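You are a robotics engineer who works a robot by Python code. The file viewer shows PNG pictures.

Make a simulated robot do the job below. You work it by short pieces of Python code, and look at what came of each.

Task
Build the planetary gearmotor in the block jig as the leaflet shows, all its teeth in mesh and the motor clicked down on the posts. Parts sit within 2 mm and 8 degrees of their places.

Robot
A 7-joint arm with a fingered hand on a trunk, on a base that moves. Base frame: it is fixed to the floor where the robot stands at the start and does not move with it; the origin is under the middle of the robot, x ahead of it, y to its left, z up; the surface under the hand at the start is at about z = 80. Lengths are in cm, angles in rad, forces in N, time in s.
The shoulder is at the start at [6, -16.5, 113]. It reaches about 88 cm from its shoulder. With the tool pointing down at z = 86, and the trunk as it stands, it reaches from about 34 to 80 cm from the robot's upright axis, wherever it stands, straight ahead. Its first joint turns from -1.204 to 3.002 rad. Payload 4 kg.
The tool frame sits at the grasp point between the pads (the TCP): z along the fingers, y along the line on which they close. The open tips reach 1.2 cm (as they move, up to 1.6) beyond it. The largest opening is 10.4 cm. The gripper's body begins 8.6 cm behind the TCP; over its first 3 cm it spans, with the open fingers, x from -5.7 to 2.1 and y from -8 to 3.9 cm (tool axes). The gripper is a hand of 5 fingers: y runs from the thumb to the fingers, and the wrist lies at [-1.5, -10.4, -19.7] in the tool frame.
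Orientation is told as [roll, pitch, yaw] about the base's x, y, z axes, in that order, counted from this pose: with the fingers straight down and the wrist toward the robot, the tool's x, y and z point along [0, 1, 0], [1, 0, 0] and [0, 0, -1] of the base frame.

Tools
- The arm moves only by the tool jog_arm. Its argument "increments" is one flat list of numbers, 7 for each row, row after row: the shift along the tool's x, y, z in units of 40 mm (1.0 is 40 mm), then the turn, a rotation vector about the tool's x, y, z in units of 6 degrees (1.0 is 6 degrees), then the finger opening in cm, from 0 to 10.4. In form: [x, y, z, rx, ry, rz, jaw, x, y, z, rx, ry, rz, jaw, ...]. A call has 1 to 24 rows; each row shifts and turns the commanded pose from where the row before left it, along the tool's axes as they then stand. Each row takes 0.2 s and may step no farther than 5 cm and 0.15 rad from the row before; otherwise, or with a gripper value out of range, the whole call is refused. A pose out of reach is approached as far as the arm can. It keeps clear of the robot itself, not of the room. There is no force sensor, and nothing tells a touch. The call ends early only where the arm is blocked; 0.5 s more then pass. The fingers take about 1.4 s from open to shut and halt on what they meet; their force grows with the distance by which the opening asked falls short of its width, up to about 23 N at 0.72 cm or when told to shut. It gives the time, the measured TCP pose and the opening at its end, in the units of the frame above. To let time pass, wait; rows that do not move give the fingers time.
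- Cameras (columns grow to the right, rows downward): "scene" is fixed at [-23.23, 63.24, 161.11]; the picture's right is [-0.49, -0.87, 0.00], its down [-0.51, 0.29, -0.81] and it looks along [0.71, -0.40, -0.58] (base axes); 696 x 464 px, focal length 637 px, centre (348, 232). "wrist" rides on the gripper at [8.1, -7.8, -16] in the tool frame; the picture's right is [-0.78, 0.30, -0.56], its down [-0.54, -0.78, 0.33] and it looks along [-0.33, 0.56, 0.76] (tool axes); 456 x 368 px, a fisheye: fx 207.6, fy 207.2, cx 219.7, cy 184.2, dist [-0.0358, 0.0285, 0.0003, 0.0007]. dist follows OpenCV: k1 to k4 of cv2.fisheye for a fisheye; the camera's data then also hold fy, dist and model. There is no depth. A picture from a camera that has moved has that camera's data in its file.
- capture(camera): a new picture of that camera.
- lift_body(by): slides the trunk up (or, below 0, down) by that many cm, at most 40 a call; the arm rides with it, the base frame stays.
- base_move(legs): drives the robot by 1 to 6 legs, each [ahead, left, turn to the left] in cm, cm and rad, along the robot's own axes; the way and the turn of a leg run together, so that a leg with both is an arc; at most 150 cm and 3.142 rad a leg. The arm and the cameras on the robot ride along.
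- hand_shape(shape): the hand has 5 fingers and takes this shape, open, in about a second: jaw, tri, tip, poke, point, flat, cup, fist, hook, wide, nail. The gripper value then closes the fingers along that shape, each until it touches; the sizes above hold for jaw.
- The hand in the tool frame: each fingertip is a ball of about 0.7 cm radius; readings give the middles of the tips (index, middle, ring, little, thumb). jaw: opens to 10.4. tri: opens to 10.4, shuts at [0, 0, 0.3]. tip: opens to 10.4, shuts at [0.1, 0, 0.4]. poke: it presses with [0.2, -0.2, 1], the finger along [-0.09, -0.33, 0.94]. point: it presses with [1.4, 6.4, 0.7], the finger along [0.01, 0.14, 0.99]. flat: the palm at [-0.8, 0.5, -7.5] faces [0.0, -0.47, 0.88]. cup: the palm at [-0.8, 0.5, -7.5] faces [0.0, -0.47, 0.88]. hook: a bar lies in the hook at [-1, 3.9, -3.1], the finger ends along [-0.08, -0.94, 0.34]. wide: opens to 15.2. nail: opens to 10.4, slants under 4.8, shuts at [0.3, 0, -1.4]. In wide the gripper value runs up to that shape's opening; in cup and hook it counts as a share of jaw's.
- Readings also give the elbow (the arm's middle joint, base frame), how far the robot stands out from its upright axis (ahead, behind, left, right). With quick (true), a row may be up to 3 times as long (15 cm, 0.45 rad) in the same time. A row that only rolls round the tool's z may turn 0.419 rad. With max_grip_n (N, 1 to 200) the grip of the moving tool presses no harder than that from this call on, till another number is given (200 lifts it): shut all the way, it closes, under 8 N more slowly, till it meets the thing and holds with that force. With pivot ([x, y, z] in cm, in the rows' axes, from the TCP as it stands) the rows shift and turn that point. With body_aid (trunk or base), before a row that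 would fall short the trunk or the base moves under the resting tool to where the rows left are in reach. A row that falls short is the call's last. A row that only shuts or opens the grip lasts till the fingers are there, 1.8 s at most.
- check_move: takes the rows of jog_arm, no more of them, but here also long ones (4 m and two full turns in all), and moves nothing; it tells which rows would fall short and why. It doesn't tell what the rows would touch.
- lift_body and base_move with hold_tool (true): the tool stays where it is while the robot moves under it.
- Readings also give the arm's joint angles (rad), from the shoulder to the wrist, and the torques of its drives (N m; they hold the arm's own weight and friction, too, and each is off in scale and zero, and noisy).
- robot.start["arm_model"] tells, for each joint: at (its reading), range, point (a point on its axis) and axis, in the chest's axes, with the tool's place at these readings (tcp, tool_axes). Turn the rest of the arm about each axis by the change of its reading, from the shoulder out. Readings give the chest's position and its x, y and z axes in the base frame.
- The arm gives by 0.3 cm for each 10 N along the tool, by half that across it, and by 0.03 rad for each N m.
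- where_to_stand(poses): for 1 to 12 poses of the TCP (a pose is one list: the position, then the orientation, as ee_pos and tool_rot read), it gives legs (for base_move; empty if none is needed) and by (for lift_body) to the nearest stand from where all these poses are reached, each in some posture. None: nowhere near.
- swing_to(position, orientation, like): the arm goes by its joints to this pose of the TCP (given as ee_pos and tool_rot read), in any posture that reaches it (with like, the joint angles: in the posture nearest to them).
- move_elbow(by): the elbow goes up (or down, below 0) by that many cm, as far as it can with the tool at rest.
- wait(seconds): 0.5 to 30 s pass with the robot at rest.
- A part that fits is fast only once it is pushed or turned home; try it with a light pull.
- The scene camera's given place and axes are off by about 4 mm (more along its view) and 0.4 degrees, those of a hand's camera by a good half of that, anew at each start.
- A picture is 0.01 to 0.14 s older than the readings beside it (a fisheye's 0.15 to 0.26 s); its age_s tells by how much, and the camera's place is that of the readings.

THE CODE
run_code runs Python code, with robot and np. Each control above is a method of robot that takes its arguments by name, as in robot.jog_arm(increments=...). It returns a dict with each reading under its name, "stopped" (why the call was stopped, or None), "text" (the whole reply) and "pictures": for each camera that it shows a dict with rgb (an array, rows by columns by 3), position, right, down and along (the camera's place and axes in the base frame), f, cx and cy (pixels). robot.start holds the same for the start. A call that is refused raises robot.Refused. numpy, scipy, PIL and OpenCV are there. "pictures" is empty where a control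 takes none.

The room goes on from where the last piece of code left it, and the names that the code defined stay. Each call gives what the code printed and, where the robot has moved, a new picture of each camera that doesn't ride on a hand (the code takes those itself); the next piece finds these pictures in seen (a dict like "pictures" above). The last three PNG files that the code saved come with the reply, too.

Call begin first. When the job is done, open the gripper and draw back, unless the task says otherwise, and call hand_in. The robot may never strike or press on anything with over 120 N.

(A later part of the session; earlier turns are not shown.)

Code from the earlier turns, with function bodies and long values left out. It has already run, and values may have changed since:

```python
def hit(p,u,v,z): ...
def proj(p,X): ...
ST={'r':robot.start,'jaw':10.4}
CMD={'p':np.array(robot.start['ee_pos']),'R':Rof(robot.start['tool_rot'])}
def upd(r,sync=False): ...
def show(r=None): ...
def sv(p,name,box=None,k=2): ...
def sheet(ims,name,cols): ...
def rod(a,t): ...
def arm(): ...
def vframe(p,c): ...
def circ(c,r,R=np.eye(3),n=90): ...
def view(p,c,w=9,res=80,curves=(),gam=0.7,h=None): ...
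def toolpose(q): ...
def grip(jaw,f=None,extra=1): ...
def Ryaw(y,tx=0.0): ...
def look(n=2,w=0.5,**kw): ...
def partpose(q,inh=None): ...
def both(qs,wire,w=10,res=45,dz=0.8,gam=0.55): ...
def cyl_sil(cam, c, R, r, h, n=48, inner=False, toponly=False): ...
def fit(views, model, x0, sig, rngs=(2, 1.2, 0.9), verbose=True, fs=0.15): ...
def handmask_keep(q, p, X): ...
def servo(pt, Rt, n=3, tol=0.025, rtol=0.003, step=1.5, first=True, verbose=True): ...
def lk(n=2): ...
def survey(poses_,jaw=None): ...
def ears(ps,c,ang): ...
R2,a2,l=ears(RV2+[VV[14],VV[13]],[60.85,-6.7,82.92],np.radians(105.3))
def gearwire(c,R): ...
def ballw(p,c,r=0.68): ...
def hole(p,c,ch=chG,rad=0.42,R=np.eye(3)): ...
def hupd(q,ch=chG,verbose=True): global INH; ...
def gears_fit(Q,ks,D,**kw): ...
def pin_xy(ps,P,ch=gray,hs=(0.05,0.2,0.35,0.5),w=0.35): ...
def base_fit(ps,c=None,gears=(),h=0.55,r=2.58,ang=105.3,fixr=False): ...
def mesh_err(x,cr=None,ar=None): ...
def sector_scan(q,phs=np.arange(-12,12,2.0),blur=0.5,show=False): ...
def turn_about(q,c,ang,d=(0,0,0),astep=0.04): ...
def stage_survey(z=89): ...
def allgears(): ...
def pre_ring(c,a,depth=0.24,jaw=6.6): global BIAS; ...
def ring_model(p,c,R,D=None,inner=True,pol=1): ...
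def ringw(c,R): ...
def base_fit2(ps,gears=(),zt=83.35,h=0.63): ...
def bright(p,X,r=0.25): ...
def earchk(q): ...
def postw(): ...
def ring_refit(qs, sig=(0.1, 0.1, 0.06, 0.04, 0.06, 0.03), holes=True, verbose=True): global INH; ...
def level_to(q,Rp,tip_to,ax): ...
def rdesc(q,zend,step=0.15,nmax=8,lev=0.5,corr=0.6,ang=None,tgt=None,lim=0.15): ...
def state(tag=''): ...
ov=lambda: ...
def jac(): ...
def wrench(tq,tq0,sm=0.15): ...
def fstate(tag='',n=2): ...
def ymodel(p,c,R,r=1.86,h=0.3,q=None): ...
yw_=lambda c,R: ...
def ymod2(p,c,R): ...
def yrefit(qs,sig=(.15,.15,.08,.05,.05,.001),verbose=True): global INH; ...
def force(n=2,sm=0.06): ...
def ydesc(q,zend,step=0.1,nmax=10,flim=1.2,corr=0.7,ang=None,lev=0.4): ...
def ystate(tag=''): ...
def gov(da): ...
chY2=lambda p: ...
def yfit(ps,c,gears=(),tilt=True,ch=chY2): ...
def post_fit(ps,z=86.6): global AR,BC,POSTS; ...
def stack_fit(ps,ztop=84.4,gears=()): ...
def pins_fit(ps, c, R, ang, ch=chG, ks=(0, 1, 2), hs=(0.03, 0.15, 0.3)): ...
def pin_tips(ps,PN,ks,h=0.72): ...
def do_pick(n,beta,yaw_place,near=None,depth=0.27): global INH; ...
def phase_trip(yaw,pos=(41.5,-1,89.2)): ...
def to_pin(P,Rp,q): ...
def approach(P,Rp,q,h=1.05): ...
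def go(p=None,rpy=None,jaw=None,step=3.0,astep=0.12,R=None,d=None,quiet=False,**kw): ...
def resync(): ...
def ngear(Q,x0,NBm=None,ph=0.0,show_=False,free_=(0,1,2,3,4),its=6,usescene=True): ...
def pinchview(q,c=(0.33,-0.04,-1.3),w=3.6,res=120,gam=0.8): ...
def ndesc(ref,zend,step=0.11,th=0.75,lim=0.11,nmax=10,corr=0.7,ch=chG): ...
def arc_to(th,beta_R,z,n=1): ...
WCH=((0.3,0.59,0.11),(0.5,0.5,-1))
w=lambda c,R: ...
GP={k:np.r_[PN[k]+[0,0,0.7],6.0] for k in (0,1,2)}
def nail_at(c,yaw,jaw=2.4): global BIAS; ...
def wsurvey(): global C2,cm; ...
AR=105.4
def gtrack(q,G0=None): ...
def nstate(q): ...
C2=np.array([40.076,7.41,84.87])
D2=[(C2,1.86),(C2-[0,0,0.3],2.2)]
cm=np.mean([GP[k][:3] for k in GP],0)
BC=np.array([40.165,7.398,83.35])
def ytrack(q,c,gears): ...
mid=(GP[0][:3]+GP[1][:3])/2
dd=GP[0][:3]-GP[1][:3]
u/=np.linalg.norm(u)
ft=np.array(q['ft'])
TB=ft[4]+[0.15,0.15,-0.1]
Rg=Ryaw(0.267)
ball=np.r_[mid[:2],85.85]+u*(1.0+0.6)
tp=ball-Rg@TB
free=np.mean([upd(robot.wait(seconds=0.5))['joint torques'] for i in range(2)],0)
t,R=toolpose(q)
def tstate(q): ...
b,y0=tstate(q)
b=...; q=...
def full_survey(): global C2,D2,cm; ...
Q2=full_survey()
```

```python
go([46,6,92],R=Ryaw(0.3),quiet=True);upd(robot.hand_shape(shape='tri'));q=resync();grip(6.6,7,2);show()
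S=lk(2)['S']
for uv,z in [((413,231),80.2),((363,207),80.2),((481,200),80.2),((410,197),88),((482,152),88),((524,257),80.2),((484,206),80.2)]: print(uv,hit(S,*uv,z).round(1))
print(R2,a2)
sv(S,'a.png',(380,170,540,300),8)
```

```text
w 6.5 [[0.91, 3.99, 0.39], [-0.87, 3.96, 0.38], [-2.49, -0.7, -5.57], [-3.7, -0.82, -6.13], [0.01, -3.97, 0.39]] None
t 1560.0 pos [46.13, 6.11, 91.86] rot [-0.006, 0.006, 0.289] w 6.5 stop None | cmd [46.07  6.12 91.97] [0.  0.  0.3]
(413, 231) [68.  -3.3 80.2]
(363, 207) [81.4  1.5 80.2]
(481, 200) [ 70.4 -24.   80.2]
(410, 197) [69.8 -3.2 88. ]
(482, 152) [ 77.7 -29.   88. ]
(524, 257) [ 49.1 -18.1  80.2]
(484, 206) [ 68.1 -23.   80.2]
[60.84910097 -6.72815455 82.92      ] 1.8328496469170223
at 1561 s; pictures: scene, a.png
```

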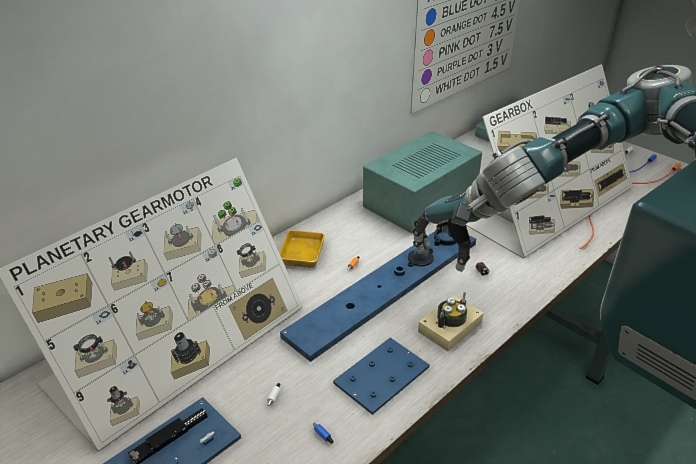

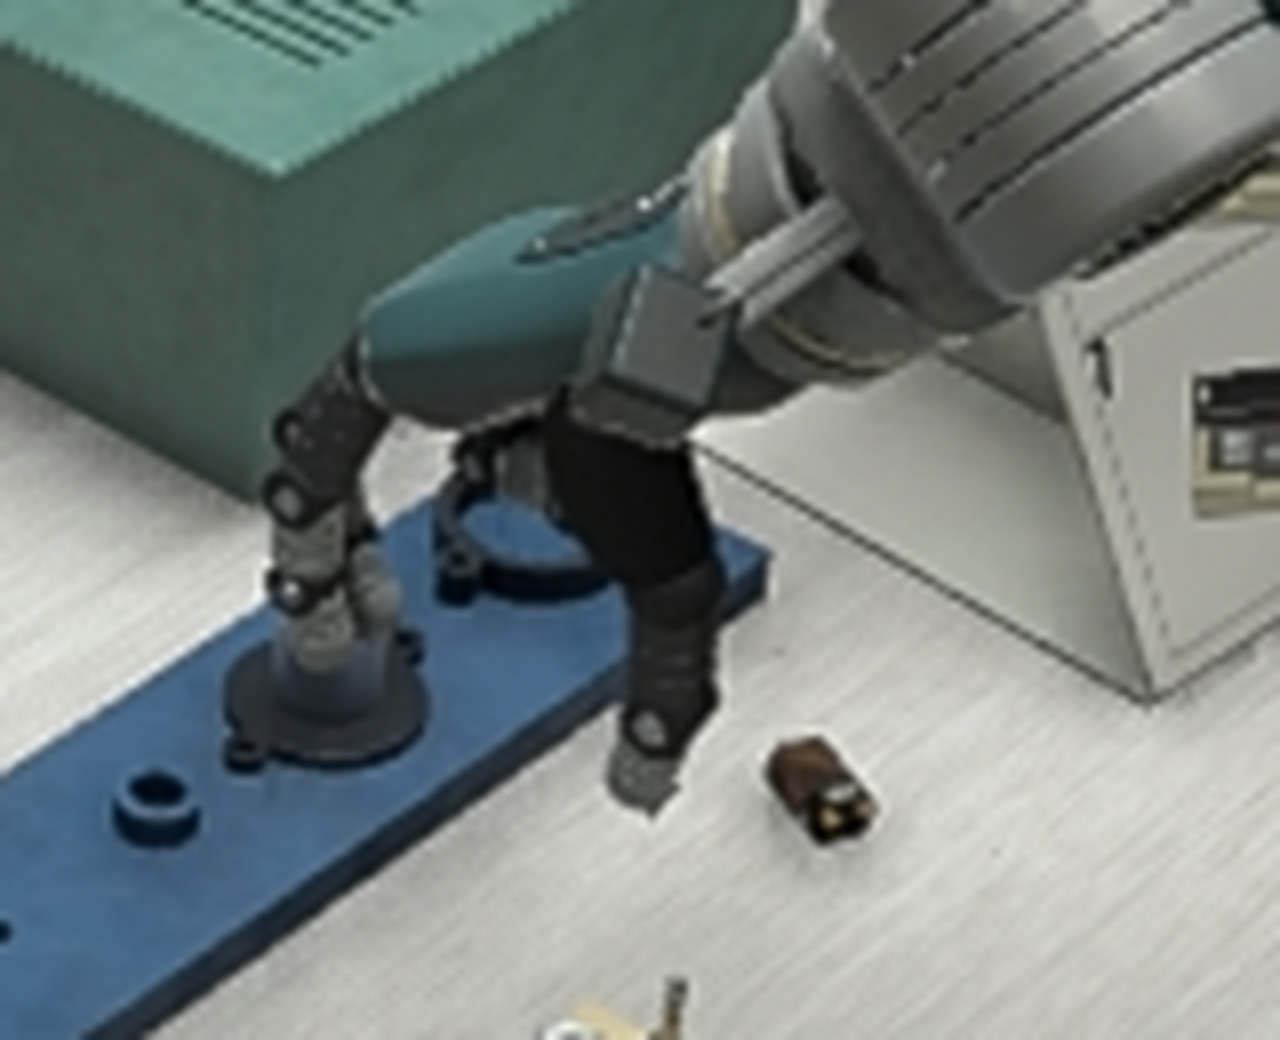

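```python
QR=[]
for pp,yw in [((60,3,91.5),0.8),((62,-2,91),0.4),((61,-6.5,90.5),0.26),((59.5,-7.5,90),-0.15)]:
    QR+=survey([(pp,yw)]);QR[-1]['fi']=(0,1);arm()
r2,a2n,dd=ears(QR,R2,a2);print(r2,np.degrees(a2n),dd)
sheet([view(p,R2,9,50,ringw(r2,rod([0,0,1],a2n)),gam=0.7) for p in QR]+[view(p,[57.6,1.7,83.5],9,50,gam=0.6) for p in QR],'a.png',4)
```

```text
q [1.518, 0.848, -1.782, 1.693, 1.25, -0.721, 0.408] elbow [36.49, -31.3, 119.31] wrist [ 53.4  -5.1 111.5] clear leaflet/wall [14.3 31.5]
q [1.478, 0.915, -1.747, 1.74, 0.956, -0.869, 0.899] elbow [35.1, -32.98, 118.79] wrist [ 52.4  -7.2 111. ] clear leaflet/wall [11.7 32.5]
q [1.447, 1.009, -1.74, 1.806, 0.873, -0.918, 1.028] elbow [32.98, -35.57, 119.04] wrist [ 50.7 -10.4 110.6] clear leaflet/wall [10.2 35. ]
q [1.388, 0.97, -1.693, 1.874, 0.723, -1.229, 1.489] elbow [33.76, -34.63, 117.62] wrist [ 48.5  -7.4 110. ] clear leaflet/wall [12.5 36.7]
 ear 3 [60.046 -3.742 82.92 ] [60.005 -3.718 83.032]
 ear 1 [61.653 -9.724 82.92 ] 
[60.84983771 -6.73269267 82.92      ] 105.03692939694669 6.193949269368336
at 1568 s; pictures: scene, a.png
```

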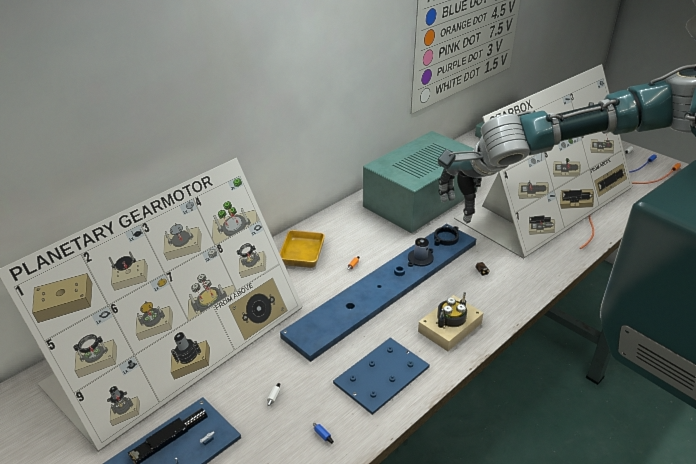

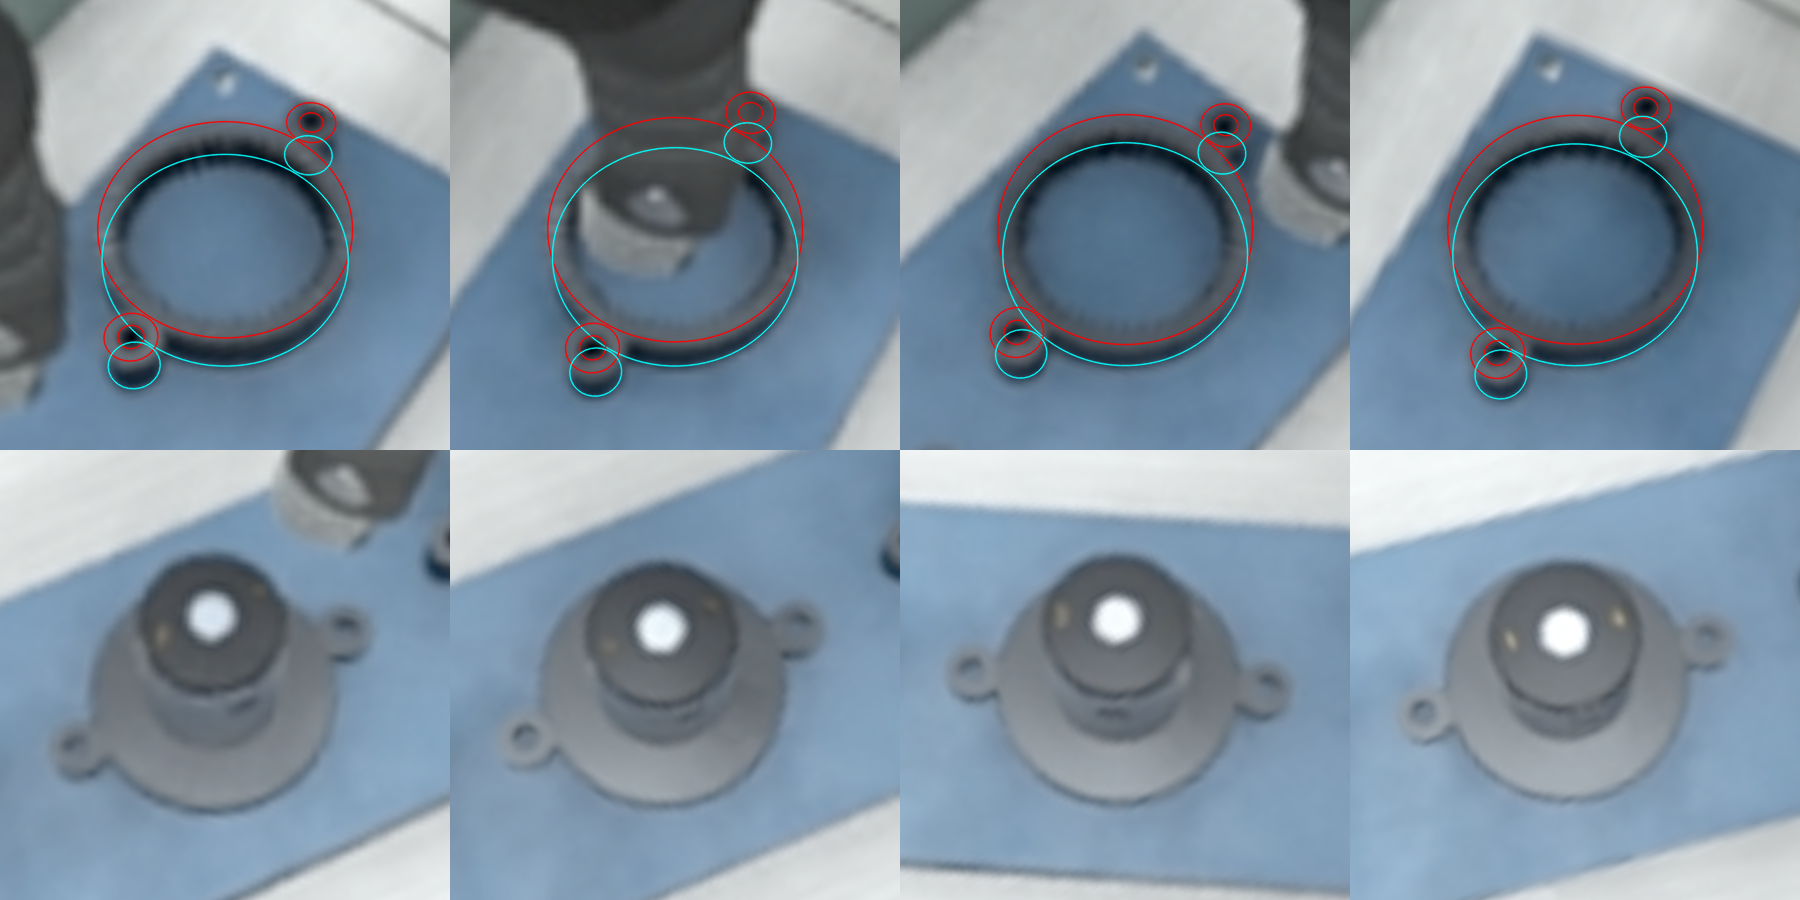

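```python
R2=r2;a2=a2n
tp,Rg=pre_ring(R2,a2,depth=0.06);arm();q=lk(3);q['fi']=(0,1)
free=np.mean([upd(robot.wait(seconds=0.5))['joint torques'] for i in range(2)],0)
sheet([view(p,R2,12,50,ringw(R2,rod([0,0,1],a2)),gam=0.7) for p in (q,q['S'])],'a.png',2);sv(q['S'],'b.png',(400,100,640,290),5)
```

```text
q [1.337, 0.995, -1.733, 1.752, 0.778, -0.845, 1.063] elbow [33.09, -35.0, 117.12] wrist [ 50.6 -11.  106.3] clear leaflet/wall [ 8.5 35.3]
  err [-0.031  0.056 -0.089] [ 0.009   0.0017 -0.0011]
  err [ 0.027 -0.066  0.054] [-0.0034 -0.0036  0.0073]
  err [-0.058  0.112  0.025] [-0.0003  0.003  -0.0007]
  err [ 0.074 -0.019 -0.008] [-0.0009  0.0033 -0.0018]
  err [ 0.012 -0.07  -0.07 ] [ 0.0065 -0.0019 -0.0014]
[12.24, 3.49, 5.95, 1.13, -0.59, 0.31, 0.1] [[0.91, 3.99, 0.39], [-0.87, 3.96, 0.38], [-2.49, -0.7, -5.57], [-3.7, -0.82, -6.13], [0.01, -4.19, 0.37]]
q [1.288, 0.962, -1.759, 1.7, 0.717, -0.782, 1.1] elbow [33.38, -34.53, 115.51] wrist [ 50.6 -10.9 103.1] clear leaflet/wall [ 7.9 35.2]
at 1580 s; pictures: scene, a.png, b.png
```

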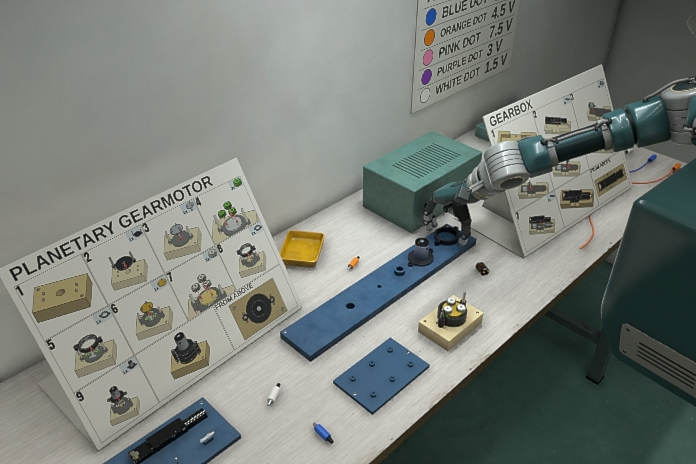

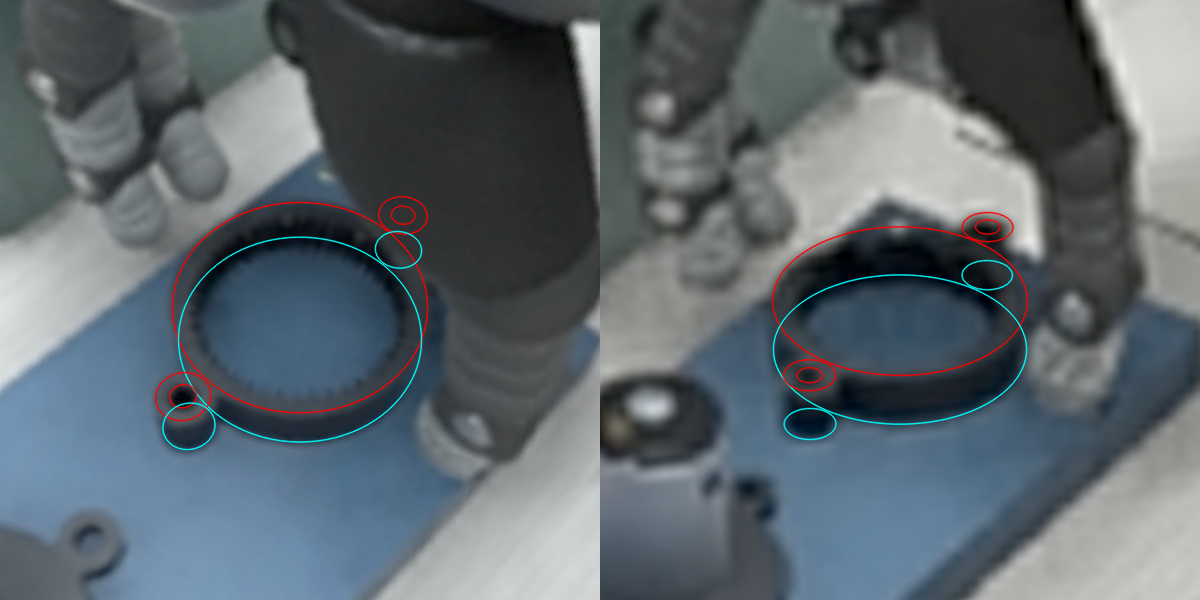

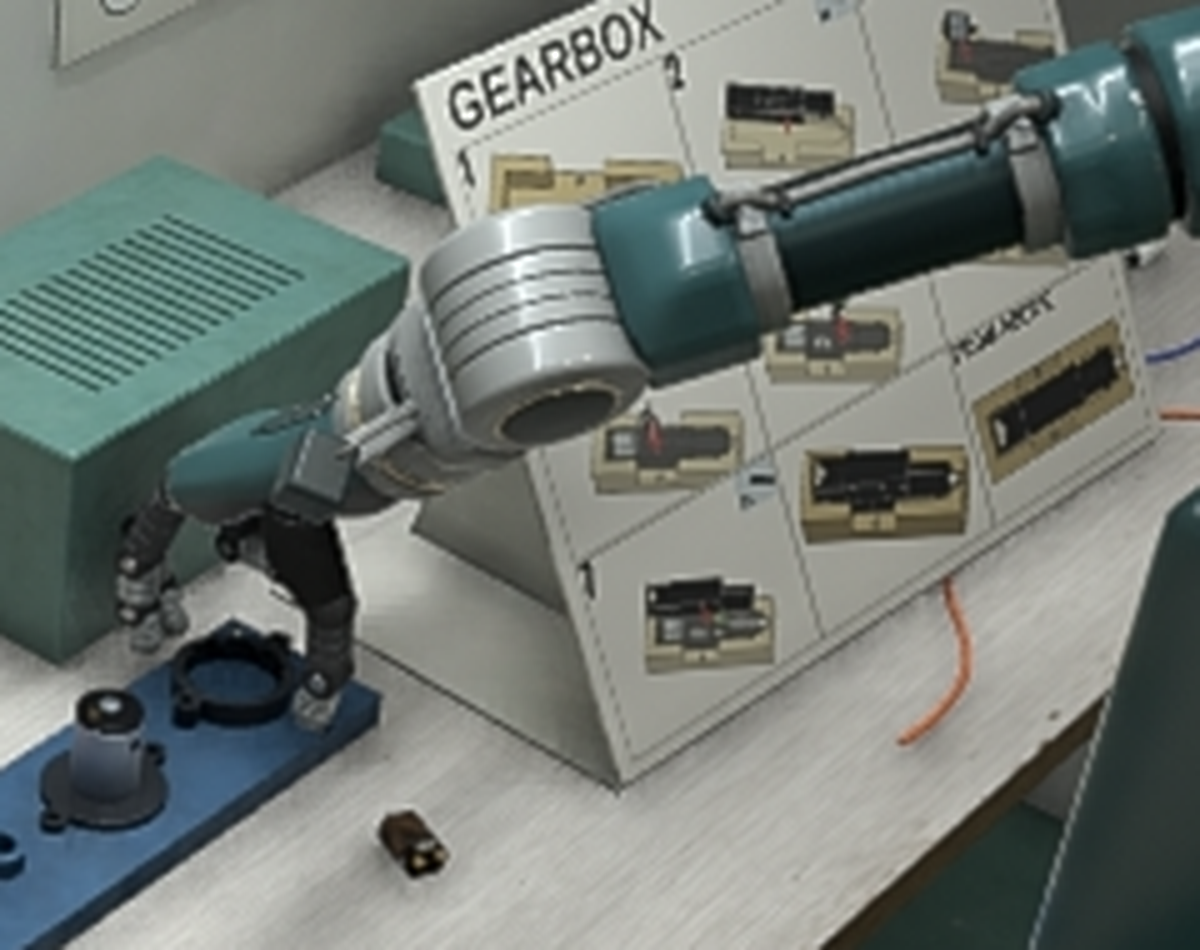

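```python
grip(5.6,7,1);tp=tp-[0,0,0.19]
q=servo(tp,Rg,n=3,tol=0.05,rtol=0.01,step=0.3);print(force(1).round(1))
grip(0,7,3);q0=lk(4);q0['fi']=(0,1);print(force(1).round(1))
t,R=toolpose(q0);INH={'p':R.T@(R2-t),'R':R.T@rod([0,0,1],a2)};print(INH['p'])
ring_refit([q0])
go(d=[0,0,1.0],step=0.3,quiet=True);go(d=[0,0,1.0],step=0.5,quiet=True);q1=lk(4);q1['fi']=(0,1);ring_refit([q1]);print(INH['p'],q1['ft'],ST['r']['width'])
sheet(both([q0,q1],ringw,w=10,res=48,dz=-0.4),'a.png',4)
```

```text
w 5.53 [[0.94, 3.46, 0.42], [-0.95, 3.49, 0.41], [-2.49, -0.7, -5.57], [-3.61, -0.8, -6.06], [-0.02, -3.66, 0.3]] None
  err [-0.023 -0.042  0.057] [-0.0028  0.0002 -0.0017]
  err [-0.035 -0.058  0.037] [-0.0029  0.0006 -0.002 ]
  err [ 0.066  0.014 -0.077] [-0.0019  0.0016 -0.0009]
  err [-0.016  0.016  0.002] [ 0.0032 -0.0028  0.007 ]
[ 0.3  0.3 -0.9 -0.7 -4.  -2.3]
w 4.56 [[0.9, 3.14, 0.37], [-0.9, 2.88, 0.4], [-2.52, -0.7, -6.15], [-3.53, -0.72, -6.77], [-0.01, -3.15, 0.3]] None
[ 0.5  0.2  0.2 -2.3 -0.3  0.8]
[ 0.20610015  0.12237542 -0.0802296 ]
fit n 151 med 0.149 x [0.161, -0.088, -0.08, -0.025, -0.0, 0.003] sd [0.01, 0.011, 0.016, 0.005, 0.004, 0.005]
  ears rel. posts [[20.617, -13.982, -4.801], [20.558, -13.998, -4.8]] tilt [-0.024 -0.006] ang 104.84 earchk [ 0.009 -0.009]
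fit n 155 med 0.176 x [0.041, 0.05, 0.033, 0.019, -0.037, 0.0] sd [0.01, 0.015, 0.017, 0.006, 0.004, 0.005]
  ears rel. posts [[20.617, -13.999, -2.905], [20.555, -14.012, -2.669]] tilt [-0.014  0.036] ang 104.81 earchk [-0.048  0.01 ]
[ 0.40753719  0.08410763 -0.12624673] [[0.9, 3.14, 0.37], [-0.9, 2.88, 0.4], [-2.5, -0.49, -6.52], [-3.73, -0.58, -7.14], [-0.01, -3.15, 0.3]] 4.56
at 1590 s; pictures: scene, a.png
```

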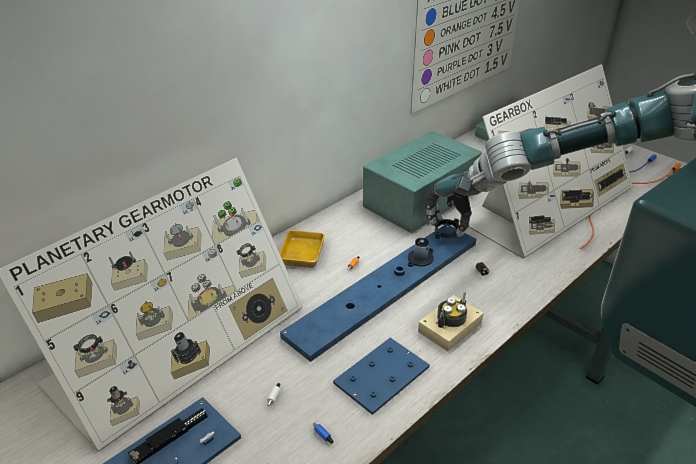

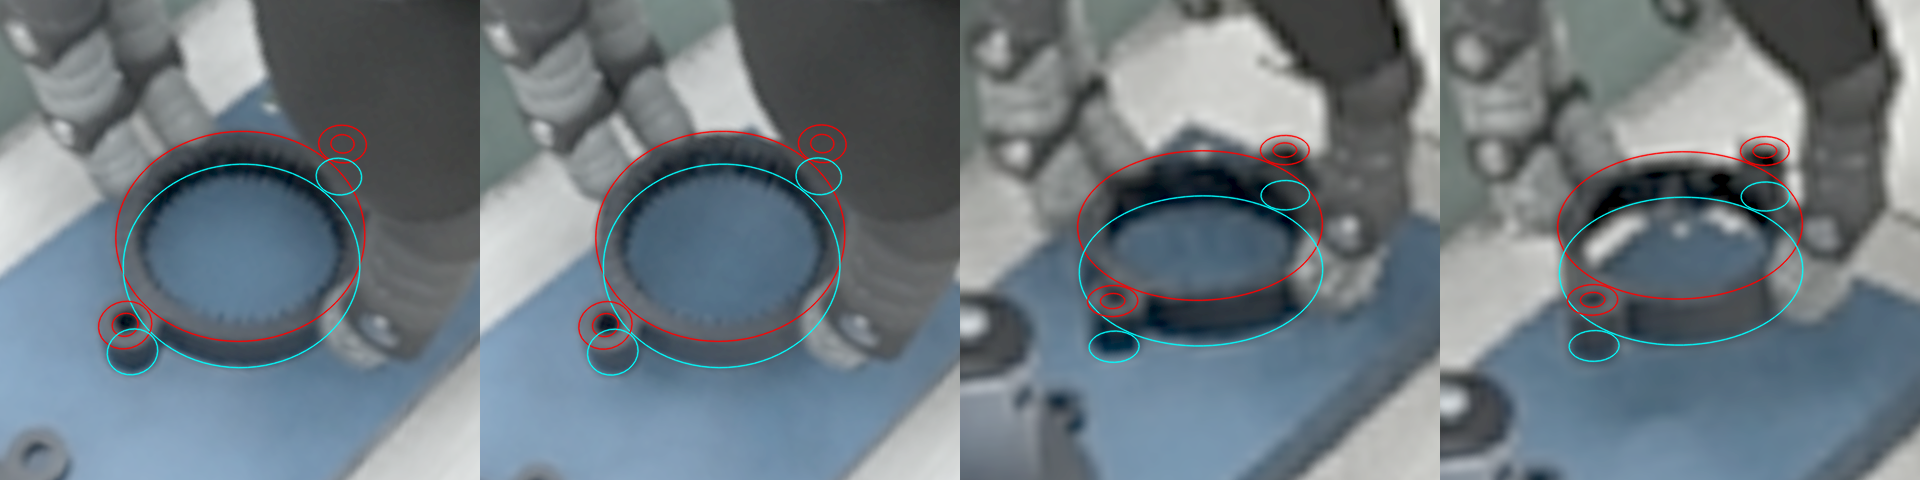

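```python
go(d=[0,0,5.5],step=1.0,quiet=True);show();arm()
go([44,-3,90],step=1.5,quiet=True);go(d=[0,0,-2.5],step=0.8,quiet=True);qa=lk(5);go(d=[-0.4,-0.6,-0.3],quiet=True);qb=lk(5)
for p in (qa,qb): p['fi']=(0,1)
ring_refit([qa,qb]);ring_refit([qa,qb]);print(INH['p'],qb['ft'],ST['r']['width']);show()
sheet(both([qa,qb],ringw,w=10,res=48,dz=-0.4),'a.png',4)
```

```text
t 1592.0 pos [60.64, -7.03, 90.32] rot [-0.003, 0.006, 0.255] w 4.58 stop None | cmd [60.82 -6.85 90.2 ] [0.004 0.001 0.267]
q [1.433, 1.023, -1.738, 1.801, 0.873, -0.897, 1.014] elbow [32.48, -35.66, 118.98] wrist [ 50.7 -10.9 110.2] clear leaflet/wall [ 9.7 35.2]
fit n 415 med 0.196 x [-0.017, -0.05, 0.01, -0.021, 0.039, -0.006] sd [0.006, 0.007, 0.01, 0.003, 0.002, 0.003]
  ears rel. posts [[3.287, -10.677, -0.277], [3.255, -10.686, -0.29]] tilt [-0.021 -0.008] ang 105.1 earchk [-0.014 -0.003]
fit n 414 med 0.197 x [-0.0, -0.001, 0.001, -0.0, 0.0, -0.0] sd [0.006, 0.007, 0.01, 0.003, 0.002, 0.003]
  ears rel. posts [[3.286, -10.678, -0.276], [3.256, -10.686, -0.292]] tilt [-0.022 -0.008] ang 105.1 earchk [-0.013 -0.003]
[ 0.39044644  0.03365958 -0.11594945] [[0.92, 3.0, 0.34], [-0.9, 2.88, 0.4], [-2.48, -0.38, -6.5], [-3.73, -0.58, -7.14], [-0.04, -3.22, 0.27]] 4.53
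t 1597.9 pos [43.39, -3.77, 87.43] rot [-0.004, 0.005, 0.255] w 4.53 stop None | cmd [43.6 -3.6 87.2] [0.004 0.001 0.267]
at 1598 s; pictures: scene, a.png
```

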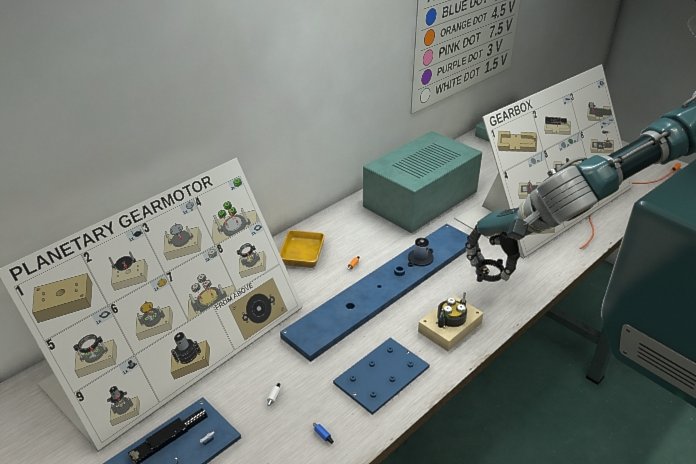

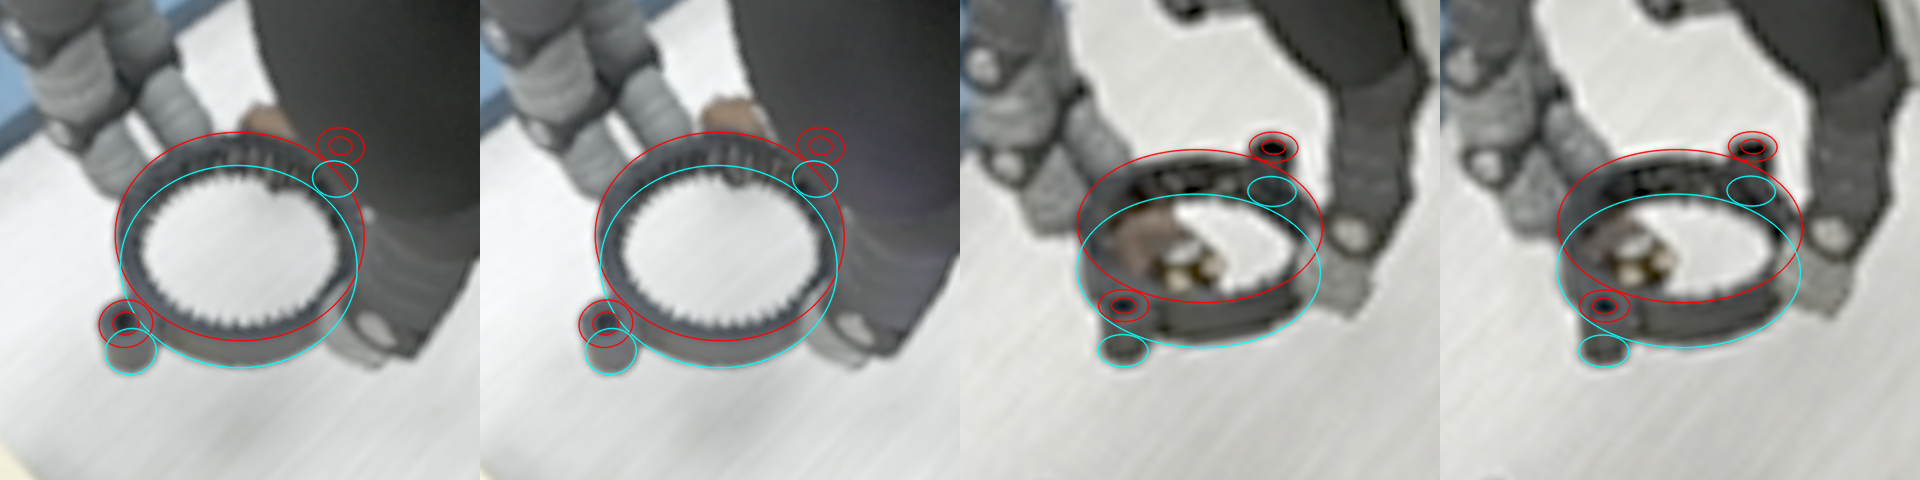

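```python
Rp=rod([0,0,1],np.radians(AR));TG=np.array([40.15,7.39,0])
go(d=[0,0,2.5],step=0.8,quiet=True);q=look(2)
level_to(q,Rp,[TG[0],TG[1],88.6],1.2);q=lk(2);q['fi']=(0,1);ring_refit([q],verbose=False);show()
level_to(q,Rp,[TG[0],TG[1],87.4],1.2);q=lk(3);q['fi']=(0,1);ring_refit([q],verbose=False)
level_to(q,Rp,[TG[0],TG[1],86.95],1.2);q=lk(4);q['fi']=(0,1);ring_refit([q]);print(INH['p'])
free=np.mean([upd(robot.wait(seconds=0.5))['joint torques'] for i in range(3)],0)
rw=lambda c,R:ringw(c,R)+postw()
sheet(both([q],rw,w=10,res=60,dz=-1.0)+both([q],None,w=10,res=60,dz=-1.0),'a.png',2)
```

```text
ears rel. posts [[0.193, -0.06, 1.891], [0.112, -0.079, 2.04]] tilt [-0.001  0.025] ang 104.63 earchk [-0.011 -0.006]
t 1605.1 pos [40.35, 7.0, 89.7] rot [-0.001, 0.025, 0.258] w 4.56 stop None | cmd [40.34  7.02 89.46] [0.003 0.024 0.272]
  ears rel. posts [[0.015, -0.131, 0.838], [0.155, -0.09, 0.705]] tilt [ 0.011 -0.019] ang 106.75 earchk [-0.009 -0.025]
fit n 190 med 0.177 x [0.001, 0.009, 0.014, 0.002, -0.01, 0.004] sd [0.008, 0.011, 0.016, 0.004, 0.004, 0.004]
  ears rel. posts [[-0.016, -0.026, 0.38], [-0.004, -0.022, 0.426]] tilt [0.001 0.008] ang 105.51 earchk [-0.005 -0.005]
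[ 0.35427912  0.03817599 -0.14166705]
at 1610 s; pictures: scene, a.png
```

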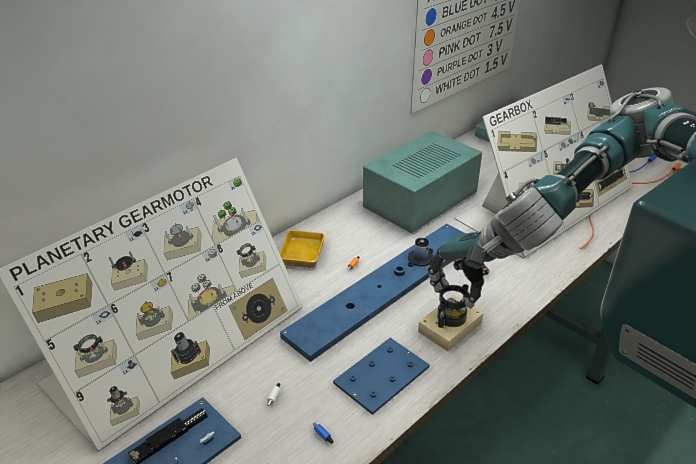

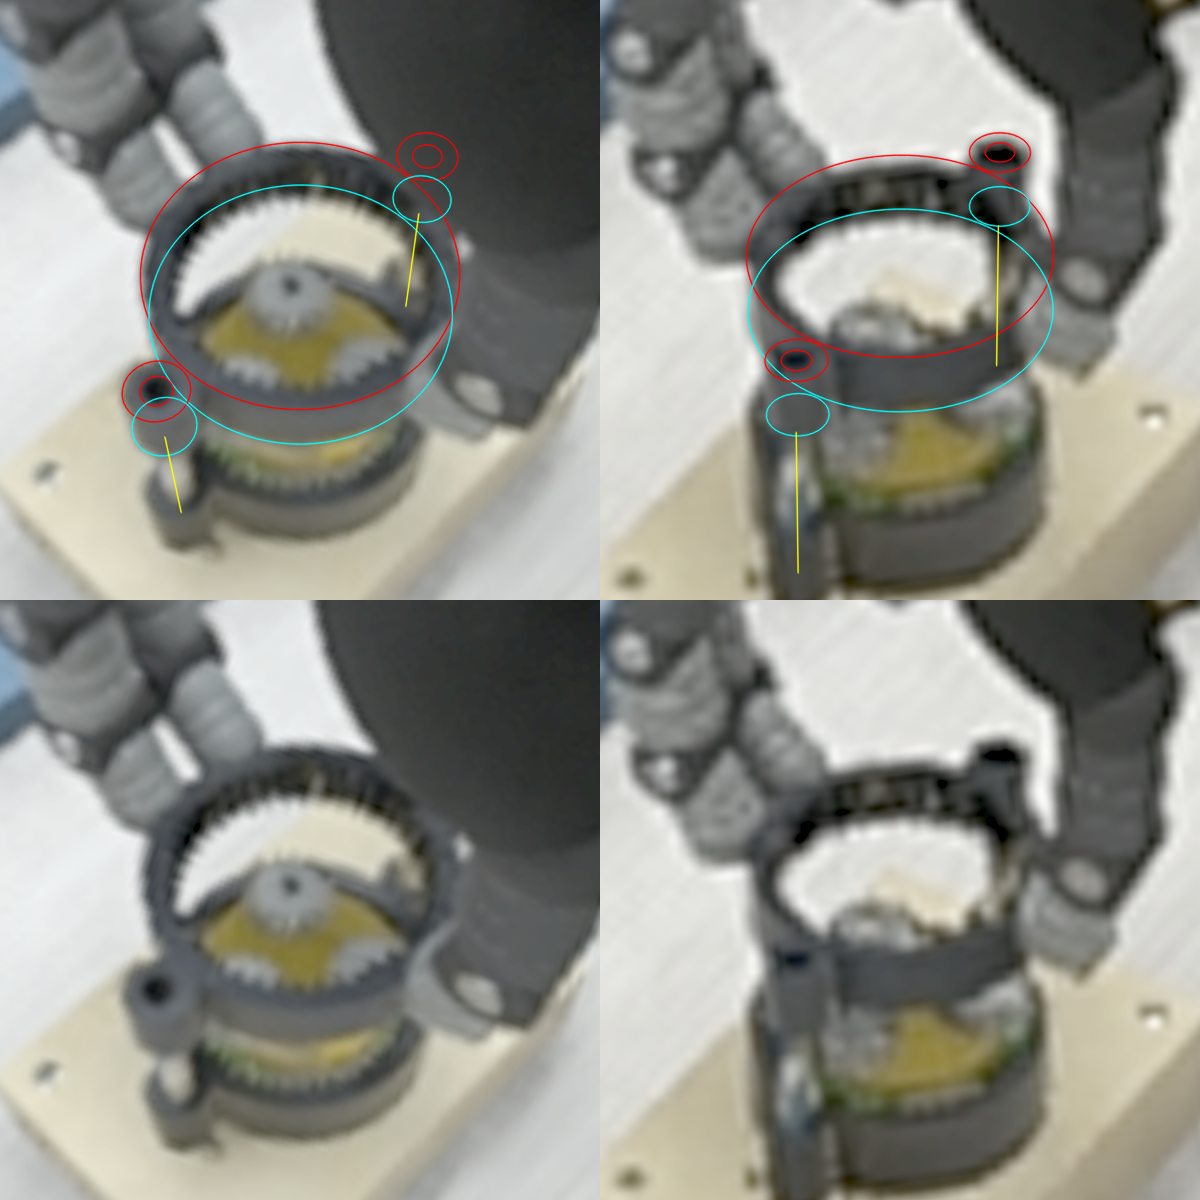

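```python
q=rdesc(q,86.0,step=0.15,nmax=9,tgt=TG);print(force(1).round(1))
sheet(both([q],rw,w=10,res=48,dz=-1.0)+both([q],None,w=10,res=48,dz=-1.0),'a.png',4)
```

```text
ears rel. posts [[0.006, 0.053, 0.161], [-0.074, 0.032, 0.179]] tilt [-0.002  0.002] ang 104.63 earchk [-0.005 -0.017]
     z 86.77 inh [ 0.39  0.07 -0.11] cmdz -0.14 [11.14, 1.64, 4.82, 2.86, -0.8, -0.17, 0.13]
  ears rel. posts [[0.029, 0.01, 0.017], [-0.015, -0.002, -0.016]] tilt [-0.004 -0.007] ang 104.98 earchk [-0.     0.035]
     z 86.6 inh [ 0.37  0.06 -0.09] cmdz -0.14 [11.15, 1.77, 4.56, 3.0, -0.83, -0.17, 0.11]
  ears rel. posts [[-0.092, -0.025, -0.108], [-0.013, -0.002, -0.181]] tilt [-0.014 -0.016] ang 106.16 earchk [0.007 0.008]
     z 86.45 inh [ 0.33  0.05 -0.09] cmdz -0.14 [10.91, 2.16, 4.75, 2.93, -0.73, -0.15, 0.14]
  ears rel. posts [[-0.004, 0.039, -0.305], [-0.065, 0.023, -0.285]] tilt [-0.015 -0.001] ang 104.82 earchk [-0.018  0.02 ]
     z 86.31 inh [ 0.35  0.01 -0.1 ] cmdz -0.14 [10.53, 2.19, 4.79, 2.22, -0.85, -0.09, 0.11]
  ears rel. posts [[0.001, -0.01, -0.511], [-0.003, -0.011, -0.468]] tilt [0.003 0.008] ang 105.36 earchk [0.002 0.015]
     z 86.11 inh [ 0.37  0.05 -0.11] cmdz -0.08 [10.9, 1.47, 4.79, 2.65, -0.8, -0.19, 0.12]
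  ears rel. posts [[-0.043, -0.036, -0.559], [-0.052, -0.037, -0.426]] tilt [0.01  0.025] ang 105.31 earchk [-0.018 -0.089]
     z 86.11 inh [ 0.35  0.09 -0.11] cmdz -0.2 [11.06, 1.29, 4.51, 2.86, -0.69, -0.09, 0.16]
  ears rel. posts [[-0.046, 0.004, -0.576], [-0.019, 0.012, -0.657]] tilt [ 0.01  -0.011] ang 105.66 earchk [-0.018 -0.014]
     z 85.98 inh [ 0.33  0.07 -0.11] cmdz -0.18 [10.45, 1.72, 4.86, 2.97, -0.75, -0.06, 0.13]
[ 1.   0.  -0.8  1.9 -1.9 -3.3]
at 1618 s; pictures: scene, a.png
```

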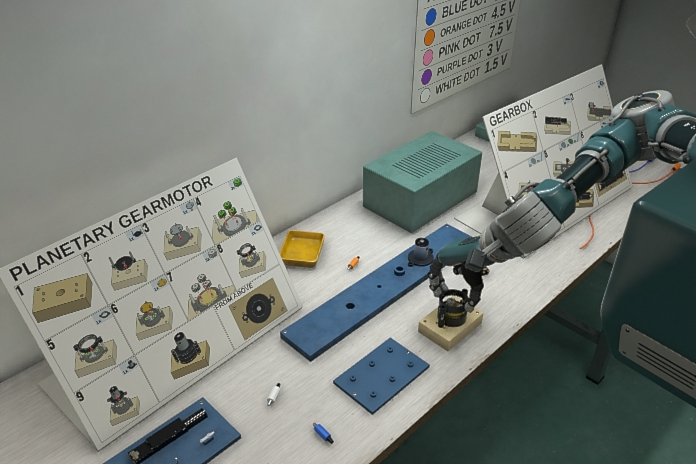

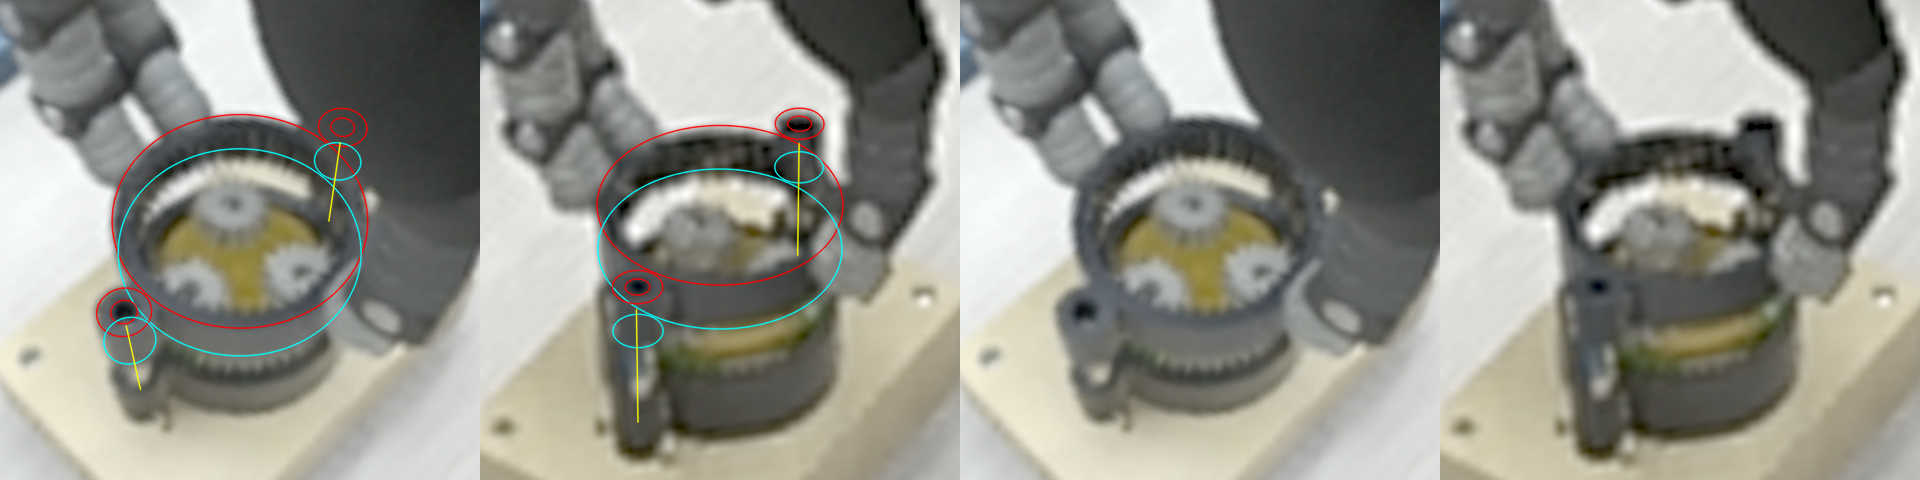

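```python
INH['p']=np.array([0.35,0.06,-0.11])
def fdesc(q,zend,h=1.2,step=0.13,lim=2.2,corr=0.6,nmax=14,tg=None):
    tg=TG if tg is None else tg
    for i in range(nmax):
        c,R=partpose(q);tip=c-h*R[:,2]
        if tip[2]<zend+0.04: break
        go(d=[corr*(tg[0]-tip[0]),corr*(tg[1]-tip[1]),-min(step,tip[2]-zend+0.01)],quiet=True);q=fstate('z %.2f'%(tip[2]-step))
        if q['w'][2]>lim: print('STOP');break
    return q
q=fdesc(q,85.0);q=lk(3);q['fi']=(0,1);print(partpose(q)[0][2]-1.2)
sheet(both([q],rw,w=10,res=48,dz=-1.0)+both([q],None,w=10,res=48,dz=-1.0),'a.png',4)
```

```text
z 85.86 c [ 0.   -0.02  3.66] yaw 105.1 cmdz -0.13 F [ 0.6  0.1 -0.6] M [-1.  1. -0.]
z 85.68 c [0.   0.02 3.61] yaw 105.1 cmdz -0.21 F [ 0.7 -0.4 -0.6] M [ 2. -3. -1.]
z 85.63 c [-0.01 -0.04  3.46] yaw 105.1 cmdz -0.19 F [0.2 0.1 0.2] M [ 1. -1. -1.]
z 85.48 c [-0.06 -0.02  3.33] yaw 105.0 cmdz -0.19 F [ 1.3 -0.2 -0.4] M [ 1.  1. -1.]
z 85.35 c [-0.04 -0.05  3.2 ] yaw 105.1 cmdz -0.19 F [ 0.8  0.3 -1.2] M [ 0. -3. -0.]
z 85.22 c [0.01 0.   3.03] yaw 105.1 cmdz -0.15 F [ 0.  -0.1 -0.1] M [-0. -3. -1.]
z 85.05 c [-0.01 -0.01  2.89] yaw 105.1 cmdz -0.13 F [ 1.5 -1.  -0.5] M [0. 1. 1.]
85.03923759768018
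at 1631 s; pictures: scene, a.png
```

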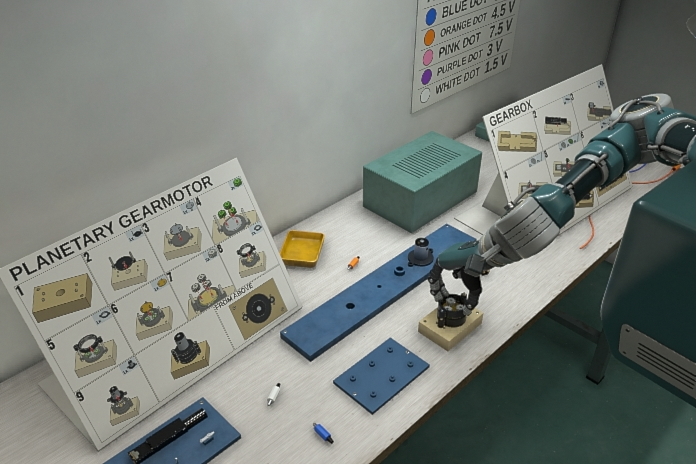

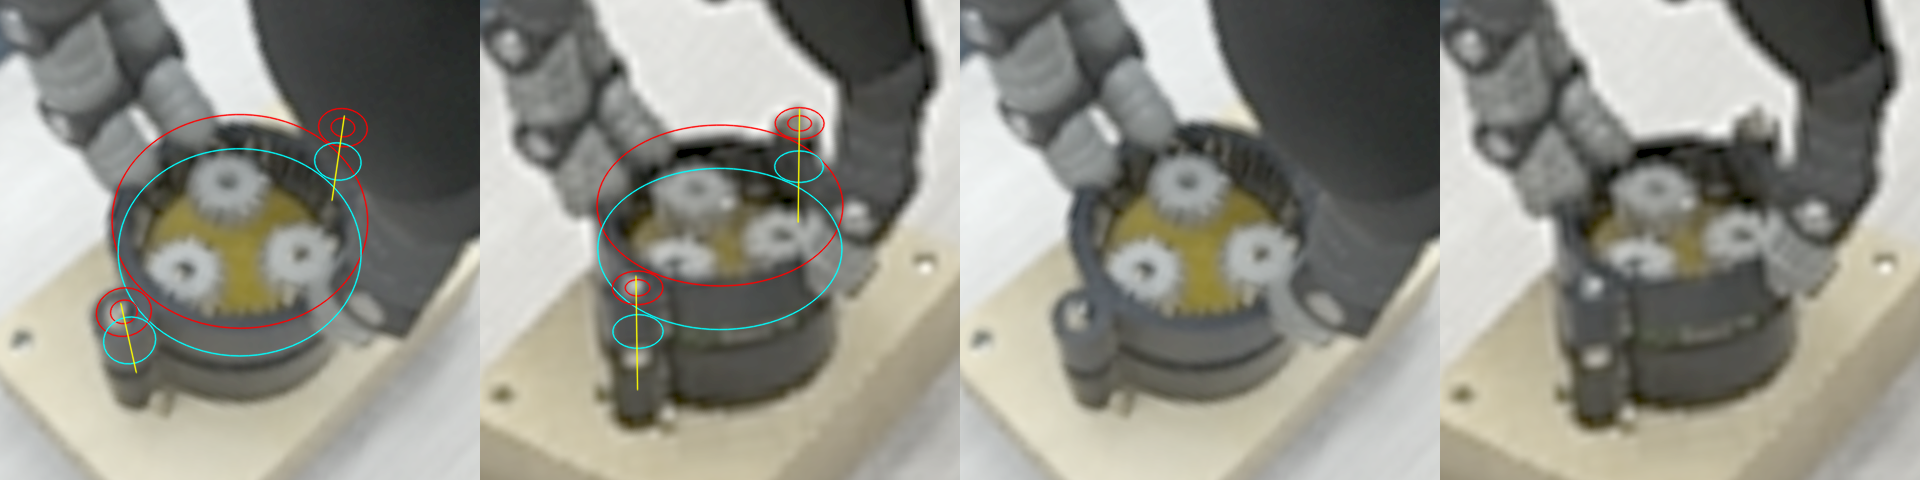

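```python
show();print(q['ft'])
q=fdesc(q,84.7,corr=0.3);show();print(q['ft']);q=lk(3);q['fi']=(0,1)
sheet(both([q],rw,w=10,res=48,dz=-1.0)+both([q],None,w=10,res=48,dz=-1.0),'a.png',4)
```

```text
t 1631.1 pos [40.21, 6.96, 86.15] rot [0.014, 0.028, 0.264] w 3.88 stop None | cmd [40.17  7.11 85.99] [0.018 0.021 0.272]
[[0.97, 2.67, 0.38], [-0.78, 2.65, 0.41], [-2.48, -0.38, -6.5], [-3.73, -0.58, -7.14], [0.13, -2.85, 0.35]]
z 84.91 c [ 0.01 -0.04  2.76] yaw 105.1 cmdz -0.14 F [ 0.4  0.  -0.5] M [-1. -1.  0.]
z 84.78 c [-0.02 -0.03  2.72] yaw 105.1 cmdz -0.23 F [ 1.8 -0.5 -0.5] M [-0.  0.  2.]
z 84.74 c [-0.04 -0.02  2.59] yaw 105.0 cmdz -0.23 F [ 2.7 -1.   0.2] M [-1.  1.  1.]
z 84.61 c [ 0.05 -0.1   2.48] yaw 105.1 cmdz -0.17 F [0.4 0.5 0.9] M [-0.  1. -2.]
t 1638.8 pos [40.2, 6.94, 85.81] rot [0.016, 0.028, 0.264] w 4.04 stop None | cmd [40.18  7.12 85.55] [0.018 0.021 0.272]
[[0.97, 2.67, 0.38], [-0.98, 2.59, 0.26], [-2.48, -0.38, -6.5], [-3.73, -0.58, -7.14], [0.04, -2.77, 0.29]]
at 1640 s; pictures: scene, a.png
```

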